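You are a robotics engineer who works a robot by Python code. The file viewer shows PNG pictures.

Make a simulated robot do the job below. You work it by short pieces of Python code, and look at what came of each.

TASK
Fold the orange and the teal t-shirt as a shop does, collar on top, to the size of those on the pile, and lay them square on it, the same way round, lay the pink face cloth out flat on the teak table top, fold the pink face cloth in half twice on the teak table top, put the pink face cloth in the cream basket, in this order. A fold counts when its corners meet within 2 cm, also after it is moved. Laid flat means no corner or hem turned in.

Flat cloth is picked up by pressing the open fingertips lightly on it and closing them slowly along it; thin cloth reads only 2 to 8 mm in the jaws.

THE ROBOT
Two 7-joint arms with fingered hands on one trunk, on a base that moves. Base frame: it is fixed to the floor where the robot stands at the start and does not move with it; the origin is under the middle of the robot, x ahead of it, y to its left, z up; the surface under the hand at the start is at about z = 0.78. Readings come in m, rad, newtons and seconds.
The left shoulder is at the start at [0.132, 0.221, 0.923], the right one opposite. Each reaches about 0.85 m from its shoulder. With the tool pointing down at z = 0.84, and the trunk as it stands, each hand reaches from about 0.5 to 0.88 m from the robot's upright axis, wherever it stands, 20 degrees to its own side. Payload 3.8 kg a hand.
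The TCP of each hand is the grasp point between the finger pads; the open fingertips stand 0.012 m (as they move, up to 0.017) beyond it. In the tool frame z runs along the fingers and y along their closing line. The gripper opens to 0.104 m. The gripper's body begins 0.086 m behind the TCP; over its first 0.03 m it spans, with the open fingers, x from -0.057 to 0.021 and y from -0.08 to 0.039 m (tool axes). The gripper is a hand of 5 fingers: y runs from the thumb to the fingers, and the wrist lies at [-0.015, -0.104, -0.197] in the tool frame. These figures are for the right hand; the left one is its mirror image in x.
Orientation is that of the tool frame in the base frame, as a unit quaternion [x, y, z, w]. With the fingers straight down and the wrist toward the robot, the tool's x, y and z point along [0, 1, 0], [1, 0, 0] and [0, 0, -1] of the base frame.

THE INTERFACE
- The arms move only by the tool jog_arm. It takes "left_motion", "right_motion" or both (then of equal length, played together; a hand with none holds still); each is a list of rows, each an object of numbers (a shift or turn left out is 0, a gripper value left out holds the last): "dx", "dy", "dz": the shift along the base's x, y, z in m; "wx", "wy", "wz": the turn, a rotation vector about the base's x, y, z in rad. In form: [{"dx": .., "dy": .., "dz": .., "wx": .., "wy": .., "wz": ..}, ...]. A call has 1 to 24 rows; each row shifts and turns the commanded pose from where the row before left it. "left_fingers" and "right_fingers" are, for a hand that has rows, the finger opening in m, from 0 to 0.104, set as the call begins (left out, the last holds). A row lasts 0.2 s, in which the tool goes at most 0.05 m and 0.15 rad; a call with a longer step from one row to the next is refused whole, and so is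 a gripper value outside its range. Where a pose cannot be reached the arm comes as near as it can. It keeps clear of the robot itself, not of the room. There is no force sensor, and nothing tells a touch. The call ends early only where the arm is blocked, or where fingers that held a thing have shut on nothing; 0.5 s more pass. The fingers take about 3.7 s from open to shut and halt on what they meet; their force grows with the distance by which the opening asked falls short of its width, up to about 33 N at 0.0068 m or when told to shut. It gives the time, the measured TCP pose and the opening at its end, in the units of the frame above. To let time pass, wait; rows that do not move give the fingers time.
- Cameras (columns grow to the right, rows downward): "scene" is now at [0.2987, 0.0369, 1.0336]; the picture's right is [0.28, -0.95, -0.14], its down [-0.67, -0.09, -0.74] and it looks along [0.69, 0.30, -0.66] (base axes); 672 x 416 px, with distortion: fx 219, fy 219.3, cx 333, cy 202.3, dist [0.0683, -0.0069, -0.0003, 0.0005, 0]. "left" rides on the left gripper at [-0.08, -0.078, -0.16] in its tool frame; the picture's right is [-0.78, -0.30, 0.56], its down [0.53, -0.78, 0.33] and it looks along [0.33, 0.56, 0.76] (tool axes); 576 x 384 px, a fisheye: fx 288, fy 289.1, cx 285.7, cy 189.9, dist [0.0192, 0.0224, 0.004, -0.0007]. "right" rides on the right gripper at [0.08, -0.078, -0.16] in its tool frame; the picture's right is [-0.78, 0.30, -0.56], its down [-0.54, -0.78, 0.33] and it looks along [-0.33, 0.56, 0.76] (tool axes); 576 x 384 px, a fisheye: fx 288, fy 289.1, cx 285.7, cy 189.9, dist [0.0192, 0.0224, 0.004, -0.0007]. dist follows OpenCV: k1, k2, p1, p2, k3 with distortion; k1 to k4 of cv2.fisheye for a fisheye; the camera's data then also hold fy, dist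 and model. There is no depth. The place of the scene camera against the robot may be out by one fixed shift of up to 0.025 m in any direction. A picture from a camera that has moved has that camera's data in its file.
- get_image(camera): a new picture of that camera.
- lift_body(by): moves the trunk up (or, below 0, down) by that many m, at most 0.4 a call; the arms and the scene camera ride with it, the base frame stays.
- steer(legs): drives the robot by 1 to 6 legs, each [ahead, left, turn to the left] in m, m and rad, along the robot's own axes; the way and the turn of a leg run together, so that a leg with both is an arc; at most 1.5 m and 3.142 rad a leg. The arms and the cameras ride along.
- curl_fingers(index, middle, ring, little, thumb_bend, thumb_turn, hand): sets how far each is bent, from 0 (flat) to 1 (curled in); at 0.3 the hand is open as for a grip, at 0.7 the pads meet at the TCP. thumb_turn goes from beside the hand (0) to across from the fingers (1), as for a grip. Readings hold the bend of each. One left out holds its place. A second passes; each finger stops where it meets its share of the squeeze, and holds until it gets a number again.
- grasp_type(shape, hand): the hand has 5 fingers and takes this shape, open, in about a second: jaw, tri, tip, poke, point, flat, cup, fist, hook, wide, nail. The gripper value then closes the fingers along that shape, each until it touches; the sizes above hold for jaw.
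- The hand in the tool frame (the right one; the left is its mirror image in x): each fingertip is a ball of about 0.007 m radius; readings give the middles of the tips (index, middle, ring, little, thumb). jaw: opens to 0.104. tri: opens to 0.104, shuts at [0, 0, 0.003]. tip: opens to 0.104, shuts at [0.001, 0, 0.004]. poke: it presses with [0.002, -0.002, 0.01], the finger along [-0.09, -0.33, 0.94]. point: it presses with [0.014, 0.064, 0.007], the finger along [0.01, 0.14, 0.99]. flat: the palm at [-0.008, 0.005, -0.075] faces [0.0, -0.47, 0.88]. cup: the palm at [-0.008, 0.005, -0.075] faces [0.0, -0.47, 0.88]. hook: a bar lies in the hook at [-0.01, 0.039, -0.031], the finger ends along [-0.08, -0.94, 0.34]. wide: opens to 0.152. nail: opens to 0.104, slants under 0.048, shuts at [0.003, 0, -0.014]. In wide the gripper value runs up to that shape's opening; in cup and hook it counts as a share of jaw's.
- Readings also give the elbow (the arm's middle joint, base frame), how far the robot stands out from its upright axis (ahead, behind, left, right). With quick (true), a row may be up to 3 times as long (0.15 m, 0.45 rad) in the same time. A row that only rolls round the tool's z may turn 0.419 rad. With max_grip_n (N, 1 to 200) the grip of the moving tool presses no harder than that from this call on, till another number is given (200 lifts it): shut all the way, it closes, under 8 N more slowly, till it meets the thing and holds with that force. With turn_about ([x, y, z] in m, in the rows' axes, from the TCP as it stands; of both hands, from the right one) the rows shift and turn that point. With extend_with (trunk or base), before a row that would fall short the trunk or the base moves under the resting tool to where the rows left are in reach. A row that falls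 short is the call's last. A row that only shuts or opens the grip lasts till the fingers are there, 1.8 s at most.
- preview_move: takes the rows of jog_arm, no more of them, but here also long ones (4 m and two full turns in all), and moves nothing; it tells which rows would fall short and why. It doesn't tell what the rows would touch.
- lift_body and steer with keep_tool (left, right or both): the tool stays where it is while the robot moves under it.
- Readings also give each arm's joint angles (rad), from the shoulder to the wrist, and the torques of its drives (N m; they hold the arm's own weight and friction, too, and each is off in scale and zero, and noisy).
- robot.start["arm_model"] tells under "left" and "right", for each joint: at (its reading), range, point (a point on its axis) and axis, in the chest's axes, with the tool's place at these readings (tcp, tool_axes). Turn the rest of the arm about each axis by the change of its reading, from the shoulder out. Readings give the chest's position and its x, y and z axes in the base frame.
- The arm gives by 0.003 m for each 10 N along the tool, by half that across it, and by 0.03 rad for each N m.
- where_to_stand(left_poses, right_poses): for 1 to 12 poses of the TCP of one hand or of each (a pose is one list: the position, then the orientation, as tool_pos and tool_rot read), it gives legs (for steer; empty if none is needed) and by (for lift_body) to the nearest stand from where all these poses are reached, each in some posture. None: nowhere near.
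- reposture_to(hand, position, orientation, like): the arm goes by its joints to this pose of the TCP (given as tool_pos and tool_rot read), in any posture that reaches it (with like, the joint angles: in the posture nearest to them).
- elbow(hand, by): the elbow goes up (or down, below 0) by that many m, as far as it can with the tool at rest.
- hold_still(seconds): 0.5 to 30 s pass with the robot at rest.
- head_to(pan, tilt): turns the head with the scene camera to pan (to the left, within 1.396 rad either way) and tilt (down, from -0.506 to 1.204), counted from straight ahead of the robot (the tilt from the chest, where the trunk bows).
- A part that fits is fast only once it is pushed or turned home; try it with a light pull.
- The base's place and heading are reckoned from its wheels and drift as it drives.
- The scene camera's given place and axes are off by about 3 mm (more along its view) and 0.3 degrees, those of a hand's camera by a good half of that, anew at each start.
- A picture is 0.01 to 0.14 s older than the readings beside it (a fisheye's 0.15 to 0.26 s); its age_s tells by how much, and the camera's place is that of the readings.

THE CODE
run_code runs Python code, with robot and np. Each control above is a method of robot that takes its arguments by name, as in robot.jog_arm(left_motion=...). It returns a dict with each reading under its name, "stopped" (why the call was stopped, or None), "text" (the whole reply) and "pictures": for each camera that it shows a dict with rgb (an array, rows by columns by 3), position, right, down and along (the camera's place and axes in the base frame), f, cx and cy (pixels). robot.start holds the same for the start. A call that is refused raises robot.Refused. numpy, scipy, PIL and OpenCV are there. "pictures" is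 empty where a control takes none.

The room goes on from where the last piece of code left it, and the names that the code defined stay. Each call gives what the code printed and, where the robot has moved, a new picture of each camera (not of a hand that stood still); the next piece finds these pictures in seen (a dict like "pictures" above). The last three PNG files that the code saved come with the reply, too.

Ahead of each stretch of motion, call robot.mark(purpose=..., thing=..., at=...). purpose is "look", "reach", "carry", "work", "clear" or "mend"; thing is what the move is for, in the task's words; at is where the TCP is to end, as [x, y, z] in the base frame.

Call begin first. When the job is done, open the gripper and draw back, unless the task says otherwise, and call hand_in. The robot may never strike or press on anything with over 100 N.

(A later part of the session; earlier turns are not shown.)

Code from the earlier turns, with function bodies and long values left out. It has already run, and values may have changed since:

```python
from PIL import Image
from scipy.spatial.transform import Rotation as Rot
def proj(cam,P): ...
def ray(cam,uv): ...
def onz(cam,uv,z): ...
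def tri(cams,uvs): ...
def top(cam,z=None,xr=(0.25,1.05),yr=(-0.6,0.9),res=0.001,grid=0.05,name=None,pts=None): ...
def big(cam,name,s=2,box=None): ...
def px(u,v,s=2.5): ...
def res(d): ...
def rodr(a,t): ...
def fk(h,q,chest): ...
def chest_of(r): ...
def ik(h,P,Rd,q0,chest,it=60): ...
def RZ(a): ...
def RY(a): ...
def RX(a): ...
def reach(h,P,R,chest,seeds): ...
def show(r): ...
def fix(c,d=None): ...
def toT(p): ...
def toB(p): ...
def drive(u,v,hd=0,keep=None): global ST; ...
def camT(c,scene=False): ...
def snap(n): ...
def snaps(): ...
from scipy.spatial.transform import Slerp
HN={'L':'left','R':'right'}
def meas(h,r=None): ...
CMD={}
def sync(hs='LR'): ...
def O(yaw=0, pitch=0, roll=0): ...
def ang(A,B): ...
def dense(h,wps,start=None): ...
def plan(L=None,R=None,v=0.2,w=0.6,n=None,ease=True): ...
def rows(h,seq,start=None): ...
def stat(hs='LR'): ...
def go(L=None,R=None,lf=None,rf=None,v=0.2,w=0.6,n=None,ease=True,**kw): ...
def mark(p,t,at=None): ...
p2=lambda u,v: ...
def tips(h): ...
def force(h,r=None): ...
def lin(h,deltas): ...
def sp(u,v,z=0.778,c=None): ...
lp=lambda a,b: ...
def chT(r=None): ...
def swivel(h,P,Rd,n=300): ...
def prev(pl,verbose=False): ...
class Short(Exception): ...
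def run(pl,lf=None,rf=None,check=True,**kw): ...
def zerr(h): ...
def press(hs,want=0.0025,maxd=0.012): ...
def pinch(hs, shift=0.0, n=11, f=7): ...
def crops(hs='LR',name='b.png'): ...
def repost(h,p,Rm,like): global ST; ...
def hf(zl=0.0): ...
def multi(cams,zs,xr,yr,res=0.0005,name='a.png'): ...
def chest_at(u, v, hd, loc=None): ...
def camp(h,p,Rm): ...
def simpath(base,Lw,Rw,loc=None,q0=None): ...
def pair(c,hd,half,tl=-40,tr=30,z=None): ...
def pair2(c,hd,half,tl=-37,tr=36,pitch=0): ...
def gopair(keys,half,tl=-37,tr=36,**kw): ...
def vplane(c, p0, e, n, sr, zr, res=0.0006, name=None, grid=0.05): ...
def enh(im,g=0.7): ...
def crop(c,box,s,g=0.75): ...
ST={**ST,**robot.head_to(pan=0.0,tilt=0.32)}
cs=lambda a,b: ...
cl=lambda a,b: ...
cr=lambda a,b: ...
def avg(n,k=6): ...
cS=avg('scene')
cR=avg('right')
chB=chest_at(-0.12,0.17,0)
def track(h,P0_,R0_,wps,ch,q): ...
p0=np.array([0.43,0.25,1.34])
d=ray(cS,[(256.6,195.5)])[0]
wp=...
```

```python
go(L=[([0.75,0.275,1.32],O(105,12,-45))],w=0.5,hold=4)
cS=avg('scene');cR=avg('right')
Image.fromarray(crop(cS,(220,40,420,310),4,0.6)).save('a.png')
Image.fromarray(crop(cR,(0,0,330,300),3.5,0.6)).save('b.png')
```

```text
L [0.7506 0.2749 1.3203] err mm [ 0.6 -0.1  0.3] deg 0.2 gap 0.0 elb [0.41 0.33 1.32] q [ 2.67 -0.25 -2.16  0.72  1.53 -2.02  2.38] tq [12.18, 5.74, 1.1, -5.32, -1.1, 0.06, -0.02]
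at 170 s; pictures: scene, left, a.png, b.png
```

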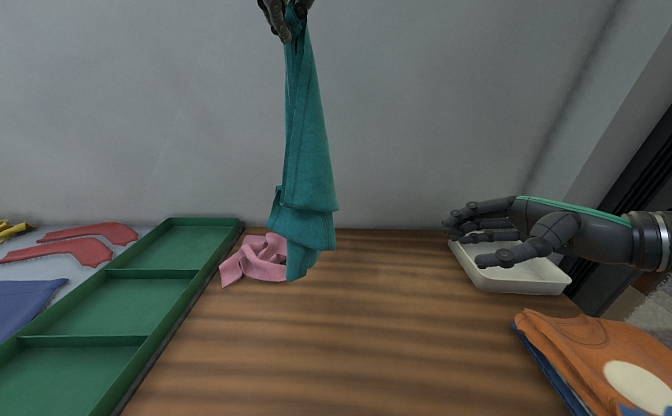

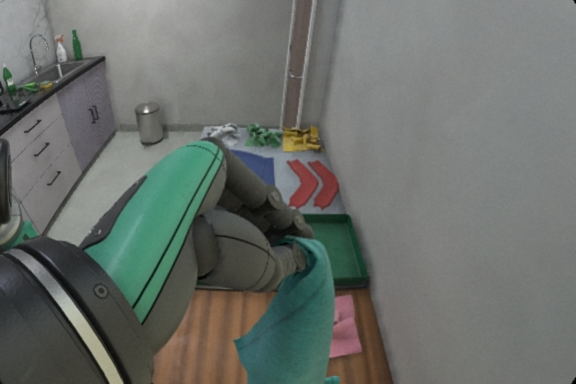

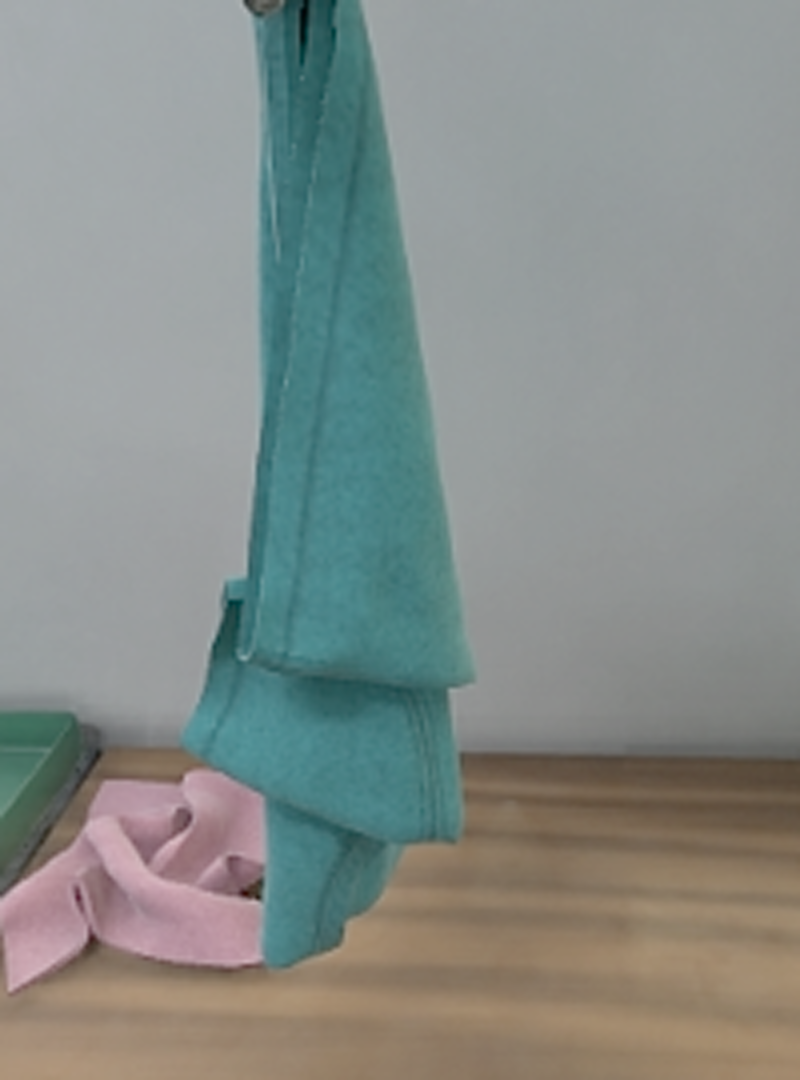

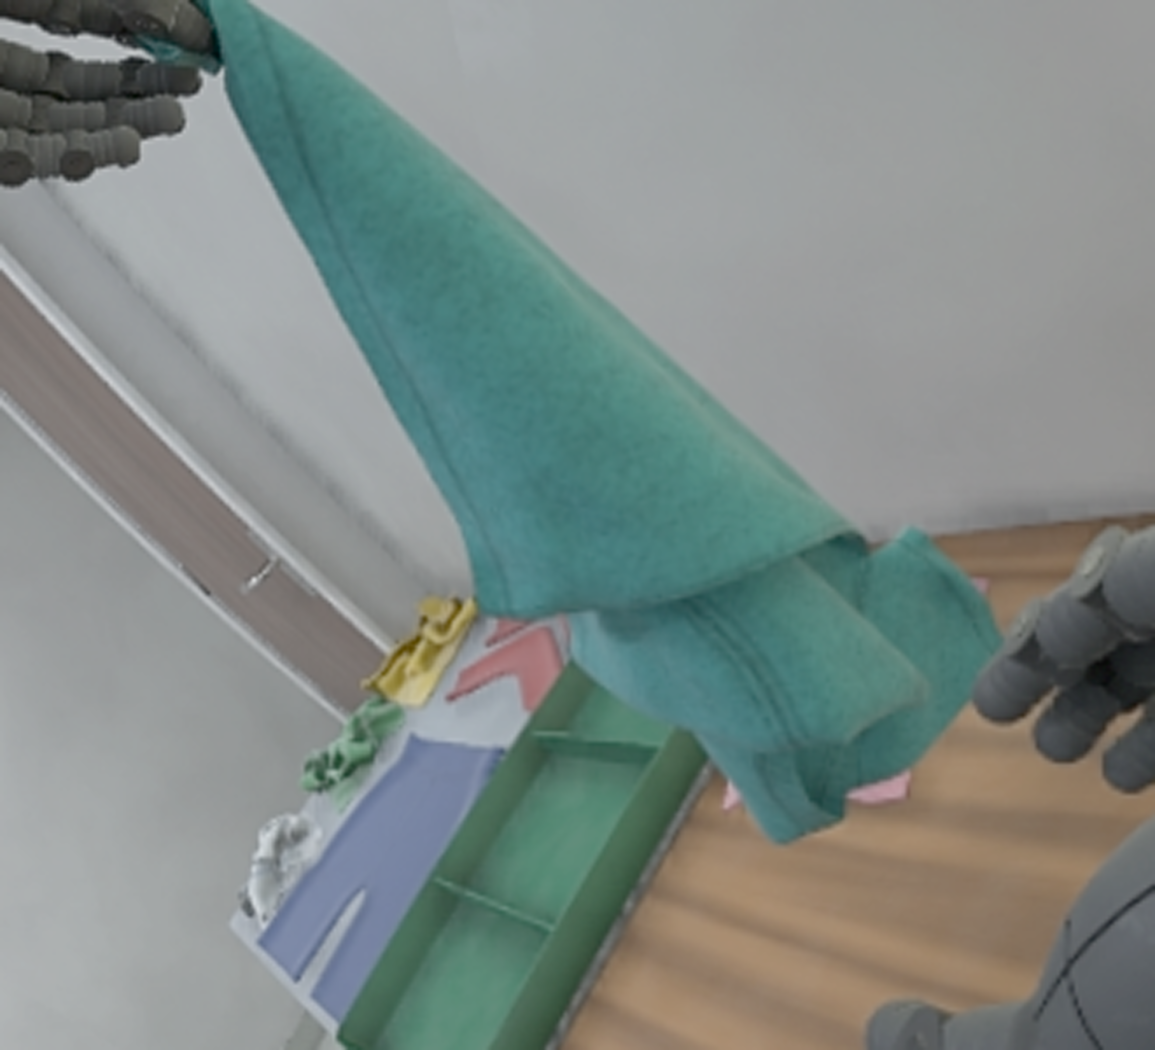

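```python
cL=avg('left')
s4=lambda a,b:((a+.5)/4-.5+220,(b+.5)/4-.5+40);r35=lambda a,b:((a+.5)/3.5-.5,(b+.5)/3.5-.5)
print('corner',tri([cS,cR,cL],[s4(243,659),r35(477,607),(234,341)]))
def along(c1,p1,c2,poly):
    # point of c1 matched on a polyline of c2 by the smallest ray gap
    best=None;poly=np.array(poly,float)
    for i in range(len(poly)-1):
        for t in np.linspace(0,1,30):
            P,e=tri([c1,c2],[p1,poly[i]*(1-t)+poly[i+1]*t])
            if best is None or e[0]<best[1]: best=(P.round(4),e[0])
    return best
print('stitch end',tri([cS,cR],[s4(287,668),r35(513,613)]))
seam=[r35(*p) for p in [(477,607),(513,615),(570,613),(640,605),(700,592),(840,532)]]
for p in [(287,668),(330,678),(400,685),(470,684)]: print(p,along(cS,s4(*p),cR,seam))
hem=[r35(*p) for p in [(477,607),(460,525),(400,420),(330,290),(228,90)]]
for p in [(252,600),(262,520),(290,330)]: print(p,along(cS,s4(*p),cR,hem))
print('counter foot',onz(cL,[(114,132),(80,180),(45,232)],0.0))
print('counter top',onz(cL,[(105,58),(50,95),(0,134)],0.9))
big(cL,'a.png',2)
```

```text
corner (array([0.69827711, 0.29961351, 1.08125548]), [0.0062, 0.0017, 0.0061])
stitch end (array([0.70595766, 0.29015763, 1.07213429]), [0.0012, 0.0012])
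(287, 668) (array([0.7013, 0.289 , 1.0763]), 0.0)
(330, 678) (array([0.7048, 0.2721, 1.0697]), 0.0)
(400, 685) (array([0.71  , 0.243 , 1.0635]), 0.0)
(470, 684) (array([0.708 , 0.2128, 1.0658]), 0.0001)
(252, 600) (array([0.7161, 0.3043, 1.1001]), 0.0001)
(262, 520) (array([0.7257, 0.2988, 1.1317]), 0.0002)
(290, 330) (array([0.7373, 0.2826, 1.2033]), 0.0)
counter foot [[-8.54984974e-01  2.80319994e+00  0.00000000e+00]
 [-8.39843263e-01  1.95815496e+00  0.00000000e+00]
 [-8.57873191e-01  1.34165629e+00  2.22044605e-16]]
counter top [[-0.61066439  2.50511746  0.9       ]
 [-0.61395408  1.69489872  0.9       ]
 [-0.62217862  1.21266539  0.9       ]]
at 170 s; pictures: a.png
```

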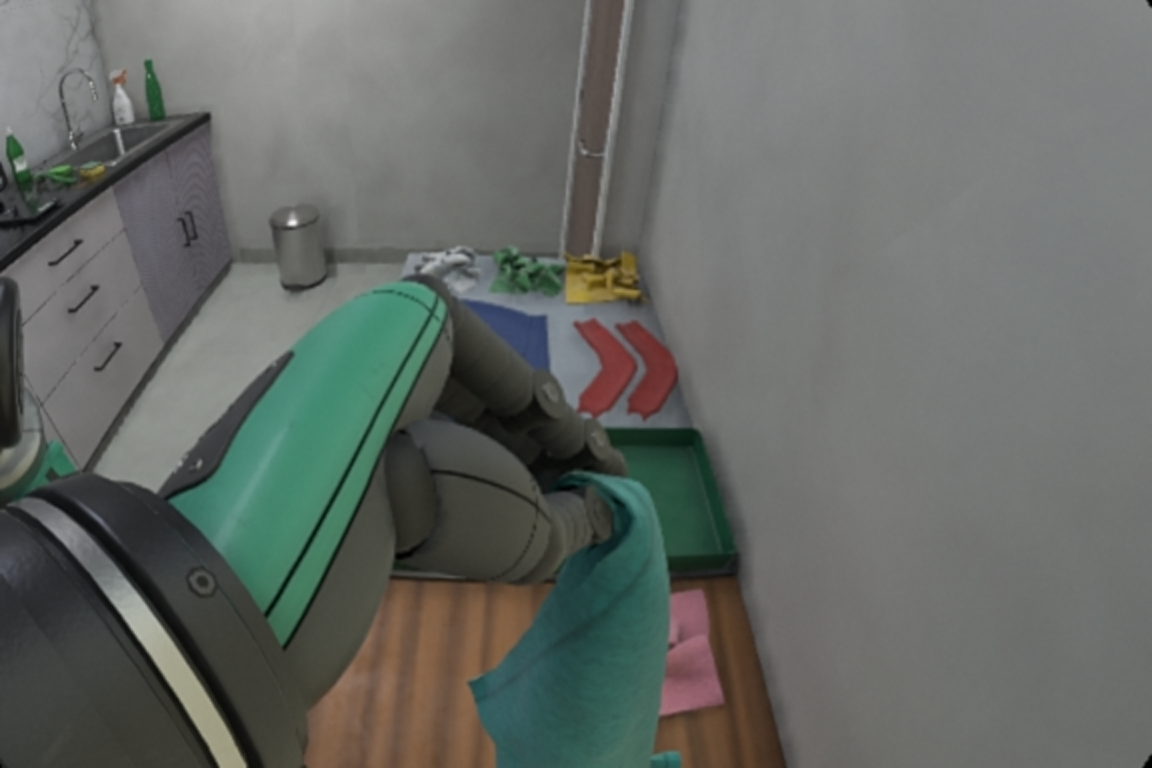

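```python
def frame(z,y):
    z=np.array(z,float);z/=np.linalg.norm(z);y=np.array(y,float);y-=z*(y@z);y/=np.linalg.norm(y);return np.stack([np.cross(y,z),y,z],1)
OG=frame([0.66,-0.75,-0.1],[0.66,0.58,-0.42]);PG=np.array([0.709,0.287,1.086])
wp=[([0.58,0.14,1.02],O(25,0,10)),([0.60,0.29,1.05],O(42,-8,-40)),(PG-0.055*OG[:,2],OG)]
for (e,q,pt),w in zip(track('R',*CMD['R'],wp+[(PG,OG)],chT(),np.array(ST['right_joint angles'])),wp+[(PG,OG)]): print(w[0],'e%.3f'%e,q.round(2),pt[3].round(2),pt[5].round(2))
print(prev(plan(R=wp+[(PG,OG)]),True))
```

```text
[0.58, 0.14, 1.02] e0.000 [ 1.36  0.88 -0.8   2.36  1.27 -1.56  0.96] [ 0.44 -0.23  1.05] [0.51 0.05 1.21]
[0.6, 0.29, 1.05] e0.000 [ 1.92  0.03 -1.36  1.83  0.97 -1.94  0.62] [0.53 0.   1.16] [0.46 0.32 1.22]
[0.67284613 0.32808395 1.09147786] e0.000 [ 2.16 -0.26 -1.69  1.47  0.83 -1.84 -0.01] [0.49 0.09 1.21] [0.48 0.41 1.17]
[0.709 0.287 1.086] e0.000 [ 2.14 -0.11 -1.74  1.55  0.8  -1.77 -0.02] [0.51 0.05 1.21] [0.52 0.37 1.16]
every row is in reach
True
at 170 s; pictures: scene
```

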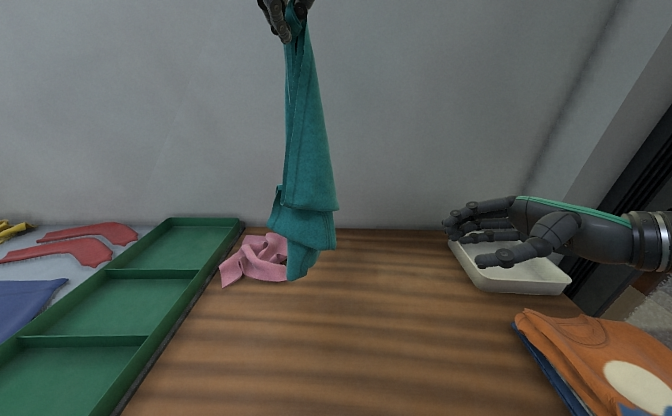

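```python
mark('reach','teal t-shirt',PG)
go(R=[([0.60,0.14,1.0],O(25,0,15)),([0.615,0.28,1.0],O(42,-8,-40)),(PG-0.055*OG[:,2]+[0,0,-0.003],OG)],rf=0.042,v=0.2,w=0.6)
C=snaps()
big(C['right'],'a.png',2);big(C['left'],'b.png',2)
Image.fromarray(crop(C['scene'],(180,100,400,310),4,0.6)).save('c.png')
```

```text
R [0.6728 0.3281 1.0886] err mm [-0.   0.   0.1] deg 0.3 gap 0.0419 elb [0.5  0.09 1.21] q [ 2.12 -0.25 -1.68  1.47  0.79 -1.86 -0.03] tq [18.0, 2.59, 6.63, -2.05, -1.1, -0.28, 0.08]
at 177 s; pictures: scene, right, a.png, b.png, c.png
```

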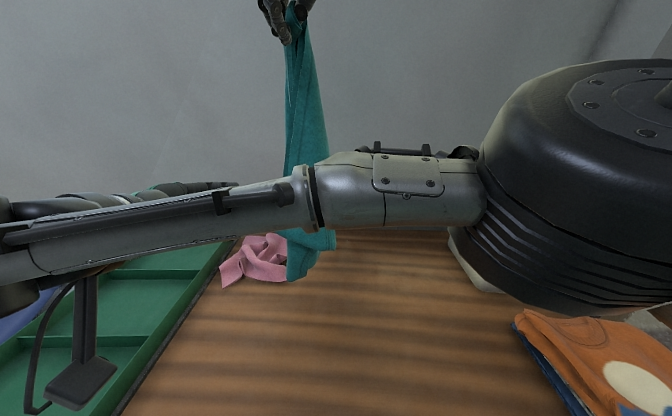

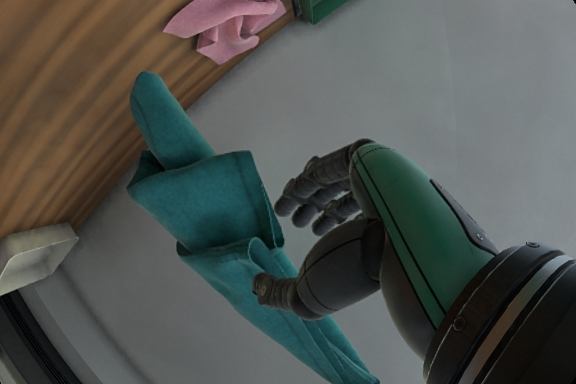

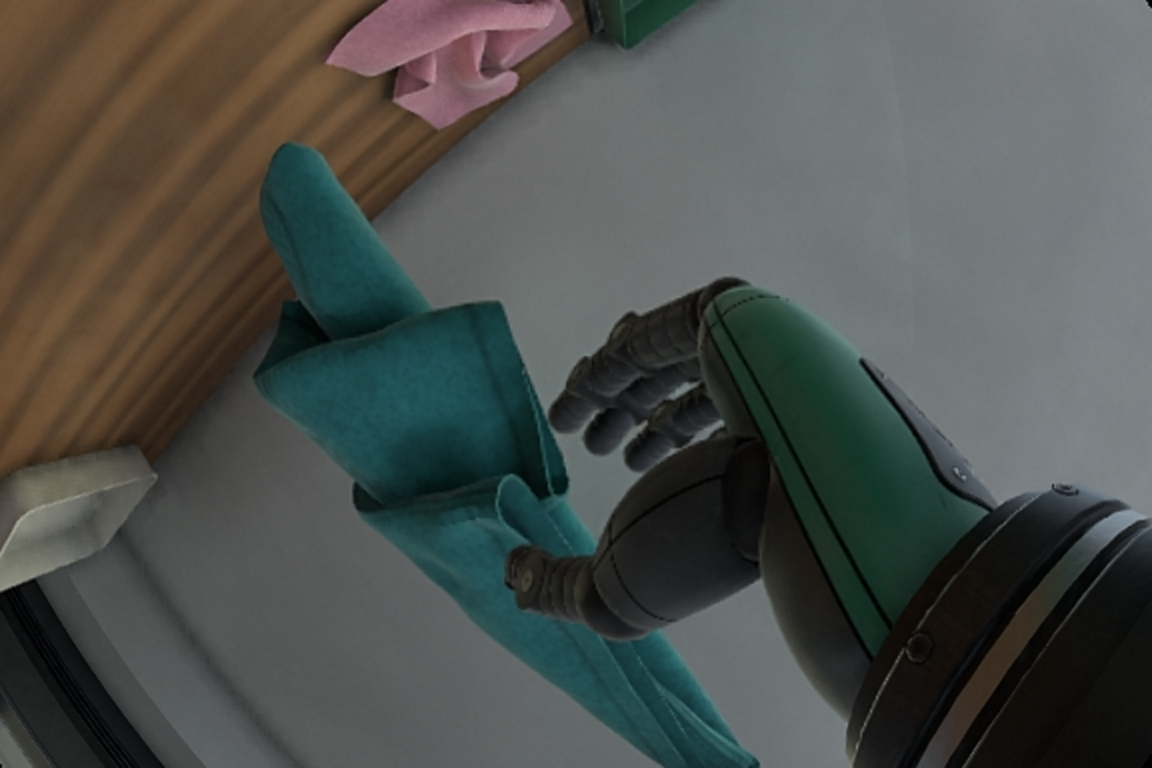

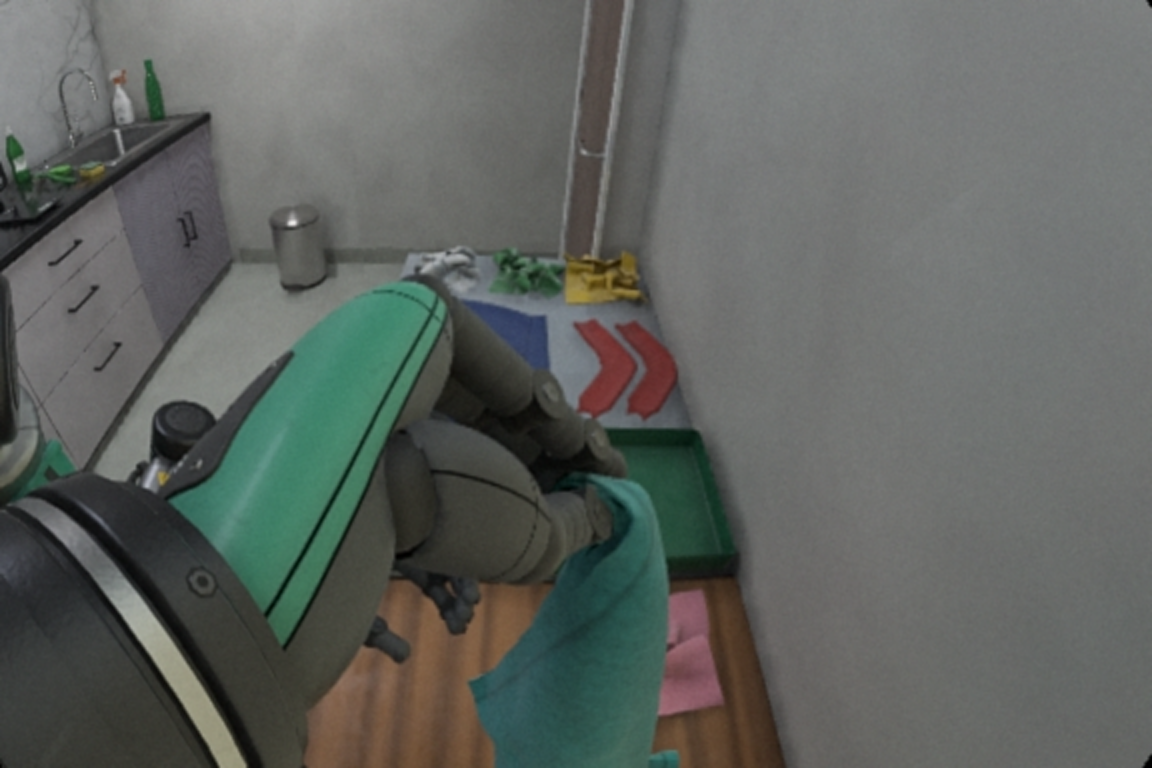

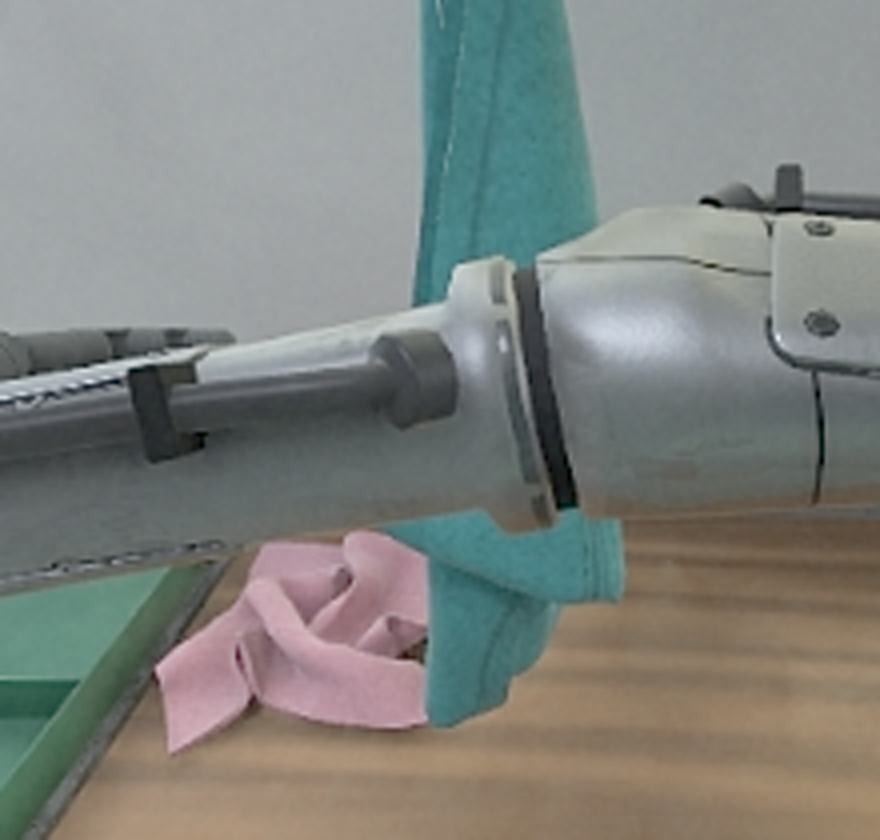

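```python
Pc,e=tri([cR,C['right']],[r35(477,607),p2(508,476)]);print(Pc,e)
print(tri([C['left'],C['right']],[(234,341),p2(508,476)]))
p,Rm=meas('R');print(Rm.T@(Pc-p),Rm.T@(PG-p))
seam2=[p2(*a) for a in [(508,476),(470,490),(420,502),(360,510)]]
for a in [(513,615),(570,613),(640,605)]:
    P,e=along(cR,r35(*a),C['right'],seam2);print('seam',P,e,(Rm.T@(P-p)).round(3))
hem2=[p2(*a) for a in [(502,482),(503,515),(530,545),(620,650),(690,760)]]
for a in [(468,560),(460,525),(430,470),(400,420)]:
    P,e=along(cR,r35(*a),C['right'],hem2);print('hem',P,e,(Rm.T@(P-p)).round(3))
```

```text
[0.70222612 0.30638121 1.07779076] [0.0019, 0.0019]
(array([0.69893813, 0.30145548, 1.07421429]), [0.0055, 0.0055])
[0.00307662 0.01004935 0.0366227 ] [-0.00266499 -0.0012896   0.05471608]
seam [0.7042 0.2885 1.0711] 0.0 [0.012 0.003 0.052]
seam [0.7117 0.2623 1.0616] 0.0001 [ 0.024 -0.005  0.077]
seam [0.7235 0.2365 1.051 ] 0.0002 [ 0.034 -0.009  0.106]
hem [0.7087 0.2916 1.0992] 0.0001 [-0.015 -0.004  0.05 ]
hem [0.7156 0.2891 1.1115] 0.0003 [-0.029 -0.007  0.055]
hem [0.7217 0.2868 1.1349] 0.0001 [-0.051 -0.014  0.058]
hem [0.7261 0.2849 1.1569] 0.0001 [-0.072 -0.022  0.06 ]
at 177 s; pictures: none, as the robot has not moved
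```

```python
Pt=CMD['R'][0]+CMD['R'][1]@np.array([-0.004,0.001,0.057])
go(R=[Pt],v=0.08,rf=0.032)
crops('R',name='c.png')
run({'R':lin('R',[[0,0,0]]*7)},rf=0,max_grip_n=10,check=False)
print(ST['right_fingertips'])
crops('R',name='a.png')
```

```text
R [0.7121 0.2873 1.0856] err mm [-0.4  0.3 -0.4] deg 0.3 gap 0.0326 elb [0.51 0.04 1.19] q [ 2.06 -0.1  -1.67  1.54  0.7  -1.81 -0.09] tq [18.94, 1.48, 7.31, -1.86, -1.09, -0.37, 0.08]
R [0.7126 0.2871 1.0861] err mm [0.1 0.1 0.1] deg 0.2 gap 0.0 elb [0.51 0.04 1.19] q [ 2.06 -0.1  -1.67  1.54  0.7  -1.81 -0.09] tq [18.99, 1.84, 6.63, -1.85, -1.12, -0.26, 0.08]
[[0.0084, 0.0019, 0.0042], [-0.0116, 0.0004, 0.0042], [-0.0279, 0.0004, 0.0001], [-0.0438, 0.0023, -0.0127], [-0.0006, -0.005, 0.0042]]
at 182 s; pictures: scene, right, c.png, a.png
```

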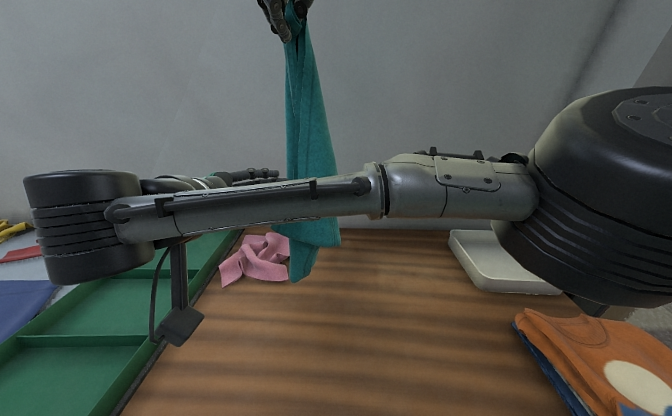

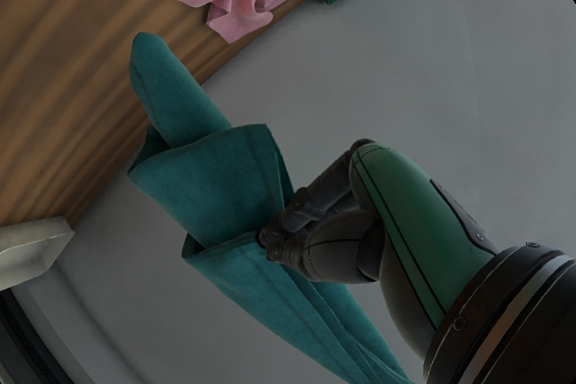

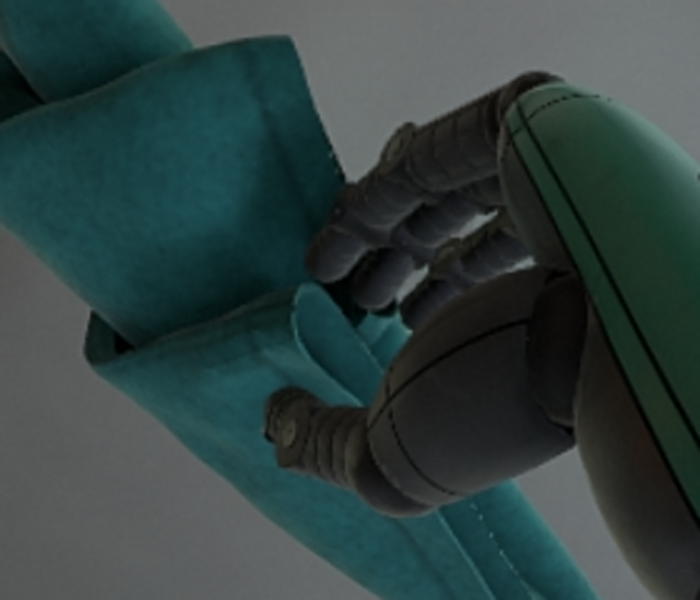

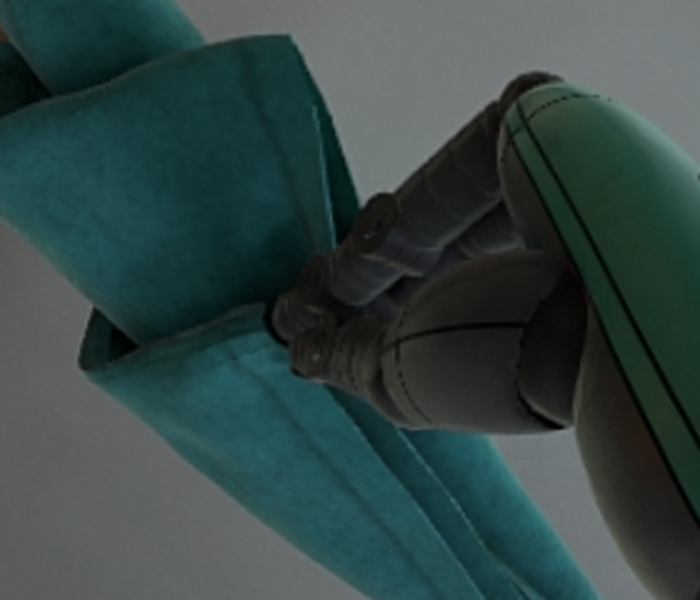

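```python
import inspect
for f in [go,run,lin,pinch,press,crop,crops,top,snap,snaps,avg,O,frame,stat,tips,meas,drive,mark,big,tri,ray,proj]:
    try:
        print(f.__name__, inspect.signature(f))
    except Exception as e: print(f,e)
stat()
S=snaps()
print(type(S), S.keys() if hasattr(S,'keys') else len(S))
from PIL import Image
for k in ['right','scene','left']:
    Image.fromarray(S[k]['rgb']).resize((S[k]['rgb'].shape[1]*2,S[k]['rgb'].shape[0]*2),Image.LANCZOS).save(f'/tmp/v_{k}.png')
```

```text
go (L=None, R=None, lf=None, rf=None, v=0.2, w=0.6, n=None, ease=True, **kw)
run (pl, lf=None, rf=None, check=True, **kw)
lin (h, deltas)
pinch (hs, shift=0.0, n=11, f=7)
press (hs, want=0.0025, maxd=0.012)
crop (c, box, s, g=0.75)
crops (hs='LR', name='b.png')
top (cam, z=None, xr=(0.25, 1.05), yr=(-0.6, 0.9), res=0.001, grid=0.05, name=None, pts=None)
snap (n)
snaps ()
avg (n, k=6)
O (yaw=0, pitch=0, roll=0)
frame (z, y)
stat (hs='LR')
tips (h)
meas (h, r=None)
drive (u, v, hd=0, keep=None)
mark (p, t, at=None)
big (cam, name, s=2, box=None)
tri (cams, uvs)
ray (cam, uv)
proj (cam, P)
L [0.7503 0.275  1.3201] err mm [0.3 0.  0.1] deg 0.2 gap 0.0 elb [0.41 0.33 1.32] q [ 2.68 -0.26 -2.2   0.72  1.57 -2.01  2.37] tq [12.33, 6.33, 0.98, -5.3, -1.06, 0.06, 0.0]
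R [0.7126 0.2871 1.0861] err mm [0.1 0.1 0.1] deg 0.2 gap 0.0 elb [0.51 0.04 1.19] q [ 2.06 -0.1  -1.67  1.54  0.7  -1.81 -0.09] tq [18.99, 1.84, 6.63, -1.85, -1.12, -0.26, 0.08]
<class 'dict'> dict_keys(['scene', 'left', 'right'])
at 182 s; pictures: v_right.png, v_scene.png, v_left.png
```

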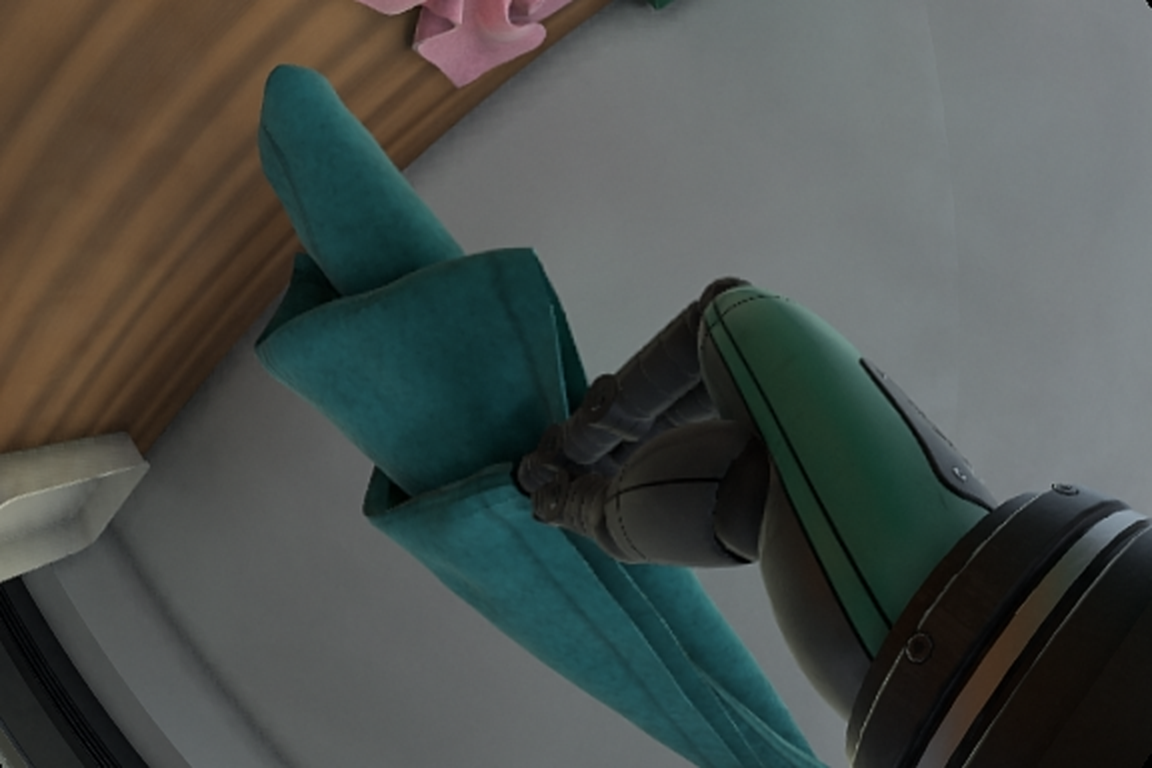

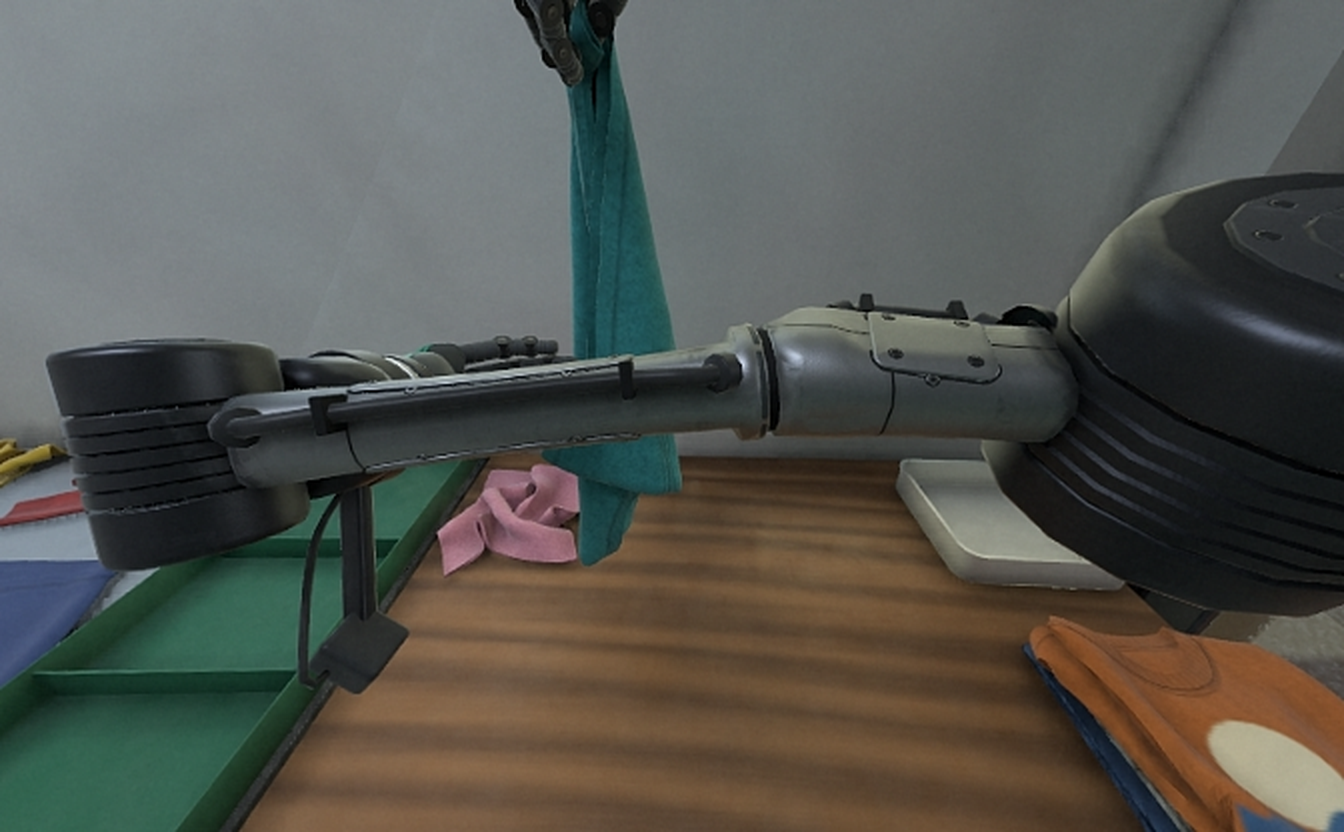

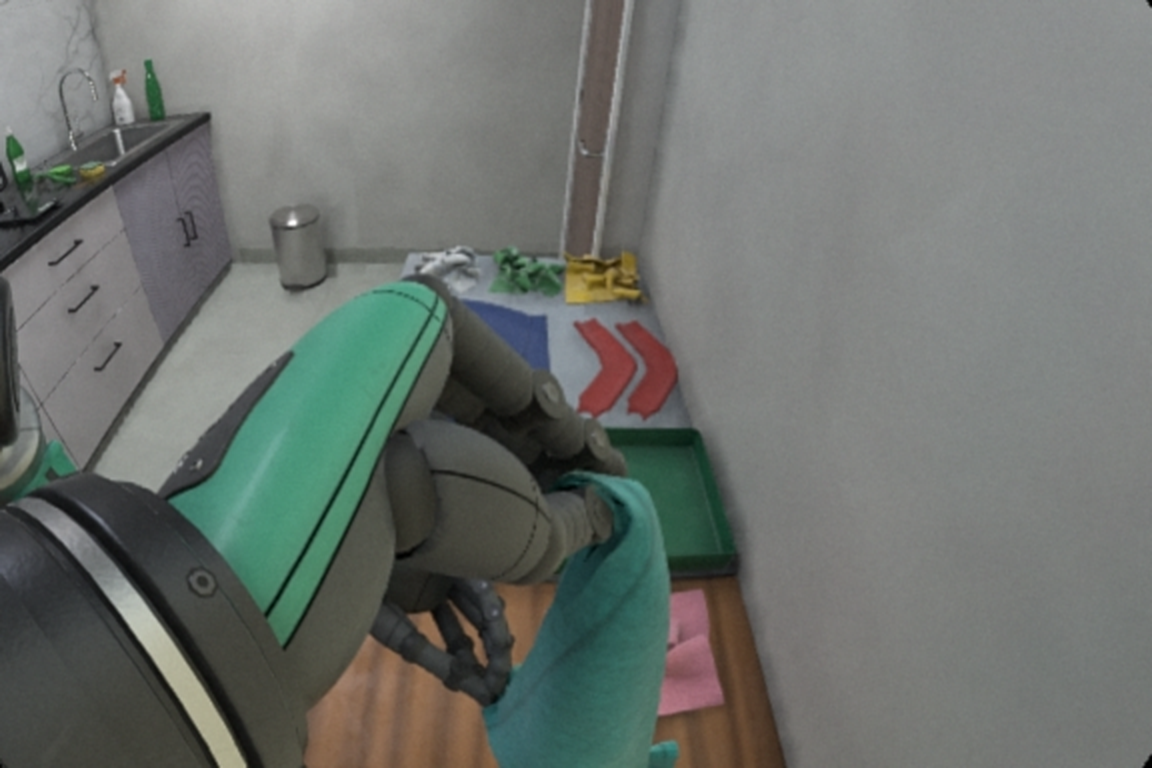

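```python
r=avg('right',8); l=avg('left',8)
def cr(c,box,s,name,g=0.7):
    a=c['rgb'][box[1]:box[3],box[0]:box[2]].astype(np.float32)/255
    a=(np.clip(a,0,1)**g*255).astype(np.uint8)
    Image.fromarray(a).resize((a.shape[1]*s,a.shape[0]*s),Image.BICUBIC).save('/tmp/'+name)
cr(r,(200,170,340,300),8,'a.png',0.6)
cr(l,(180,280,320,384),8,'b.png',0.8)
print(tips('R'))
```

```text
[[0.71330473 0.28331942 1.07732248]
 [0.72004616 0.28671522 1.09590397]
 [0.72364206 0.29331535 1.11093752]
 [0.72260537 0.30752553 1.12567713]
 [0.71230203 0.28093979 1.08836521]]
at 182 s; pictures: a.png, b.png
```

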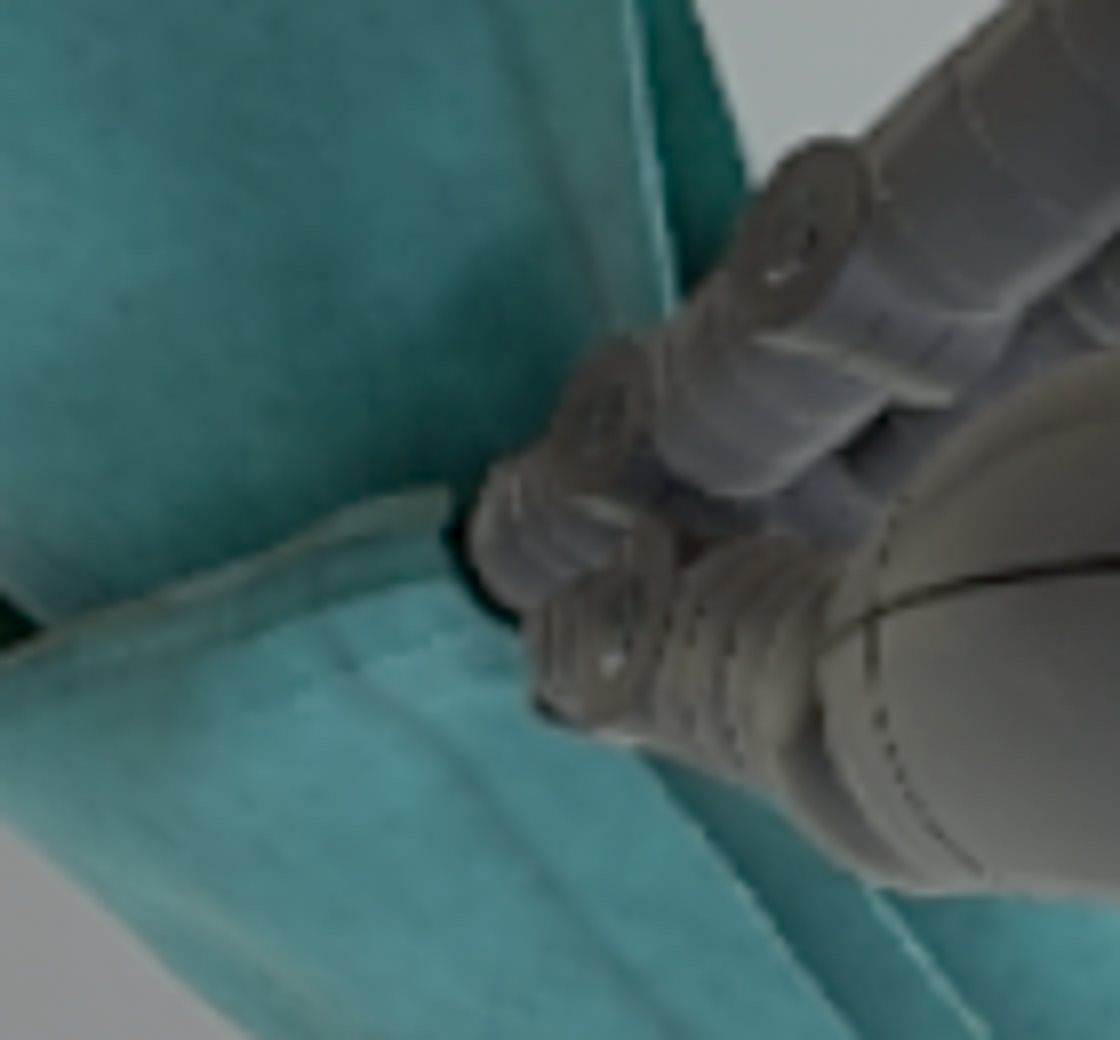

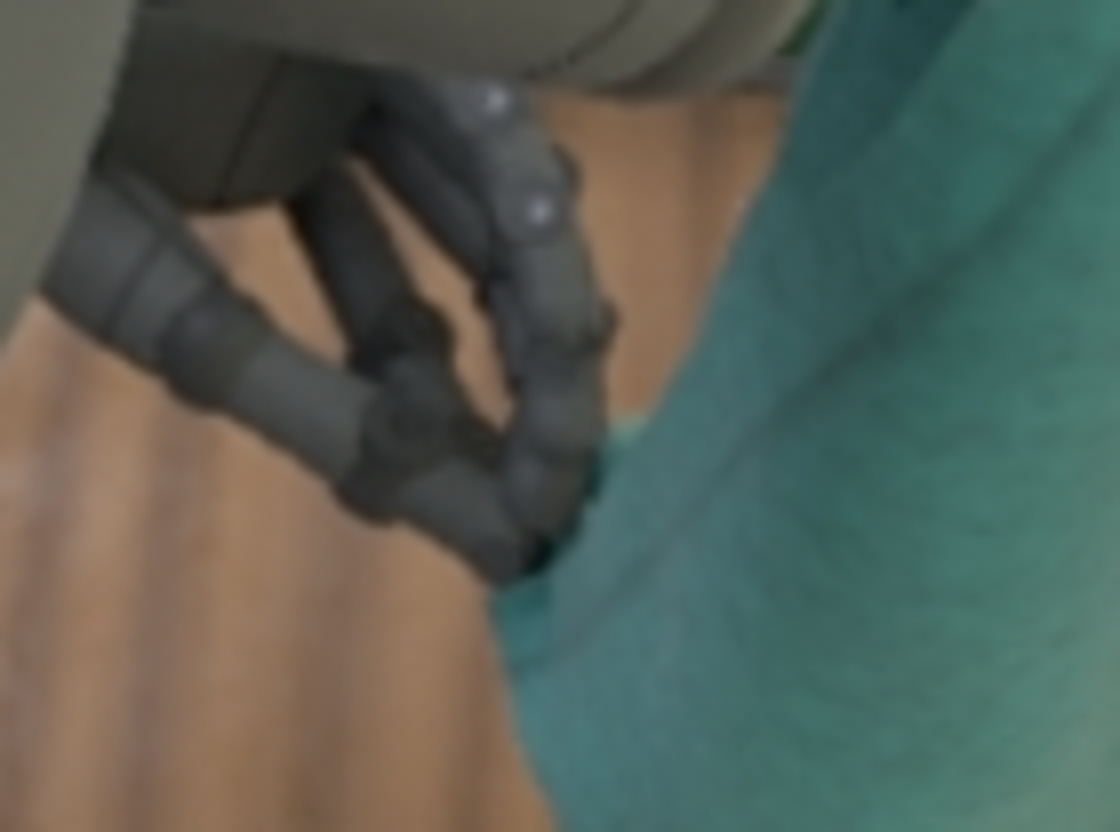

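```python
print(ST['left_fingertips']);print(ST['right_fingertips'])
print([k for k in ST.keys()])
print(ST.get('left_finger_bends'),ST.get('right_finger_bends'))
pR,RR=meas('R');print(RR.round(2))
for c in (r,l,S['scene']):
    print(c['position'].round(3), proj(c,tips('R')).round(1).tolist())
# rays of the corner
P,e=tri([r,l],[(200+448/8,170+490/8),(180+490/8,280+592/8)]);print(P,e,(P-pR)@RR)
P,e=tri([r,l],[(200+448/8,170+490/8),(180+612/8,280+428/8)]);print(P,e,(P-pR)@RR)
```

```text
[[-0.0081, 0.0028, 0.0035], [0.0116, 0.0014, 0.0047], [0.0276, -0.0008, 0.0003], [0.0426, 0.0019, -0.0135], [-0.0001, -0.0089, 0.0032]]
[[0.0084, 0.0019, 0.0042], [-0.0116, 0.0004, 0.0042], [-0.0279, 0.0004, 0.0001], [-0.0438, 0.0023, -0.0127], [-0.0006, -0.005, 0.0042]]
['stopped', 'text', 't', 'left_tool_pos', 'left_tool_rot', 'left_finger_gap', 'left_shape', 'left_bend', 'left_fingertips', 'left_joint angles', 'left_joint torques', 'left_elbow', 'right_tool_pos', 'right_tool_rot', 'right_finger_gap', 'right_shape', 'right_bend', 'right_fingertips', 'right_joint angles', 'right_joint torques', 'right_elbow', 'trunk travel left (down, up)', 'robot x, y, heading', 'stands out', 'chest position', 'chest axes', 'head pan, tilt', 'pictures', "left joints allow a turn about the tool's z of", "right joints allow a turn about the tool's z of"]
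None None
[[-0.39  0.65  0.66]
 [-0.22  0.63 -0.75]
 [-0.9  -0.43 -0.1 ]]
[0.526 0.34  1.064] [[267.8, 236.5], [289.9, 251.9], [310.7, 261.1], [339.1, 265.5], [275.1, 251.5]]
[0.723 0.152 1.47 ] [[245.3, 348.9], [250.2, 342.1], [252.8, 333.4], [251.9, 318.8], [244.4, 347.9]]
[0.387 0.211 1.259] [[296.1, 202.3], [293.9, 190.7], [289.5, 181.6], [279.8, 173.4], [296.8, 196.8]]
[0.70784853 0.27963109 1.06912865] [0.0012, 0.0012] [ 0.01865236 -0.00042418  0.00420789]
[0.72437383 0.29090169 1.07539653] [0.0157, 0.0157] [0.00421339 0.01466656 0.00599228]
at 182 s; pictures: none, as the robot has not moved
```

```python
mark('mend','teal t-shirt',list(CMD['R'][0]))
run({'R':lin('R',[[0,0,0]]*6)},rf=0.045,check=False)
r=avg('right',8); l=avg('left',8); s=avg('scene',4)
cr(r,(170,140,350,320),6,'a.png',0.6)
cr(l,(180,270,320,384),8,'b.png',0.8)
print(ST['right_fingertips'])
for c in (r,l): print(proj(c,tips('R')).round(1).tolist())
```

```text
R [0.7126 0.2871 1.0861] err mm [0.1 0.1 0.1] deg 0.2 gap 0.0434 elb [0.51 0.04 1.19] q [ 2.06 -0.1  -1.67  1.54  0.7  -1.81 -0.09] tq [18.9, 1.88, 6.95, -1.63, -1.15, -0.28, 0.05]
[[0.0063, 0.0289, 0.0041], [-0.0111, 0.029, 0.0045], [-0.0278, 0.0303, 0.0002], [-0.0425, 0.0316, -0.0123], [0.0002, -0.0297, 0.0032]]
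[[282.3, 205.9], [300.2, 218.0], [320.5, 226.0], [345.5, 229.8], [262.9, 284.2]]
[[258.4, 339.5], [263.6, 333.3], [267.1, 324.1], [265.9, 311.0], [230.7, 356.2]]
at 185 s; pictures: scene, right, a.png, b.png
```

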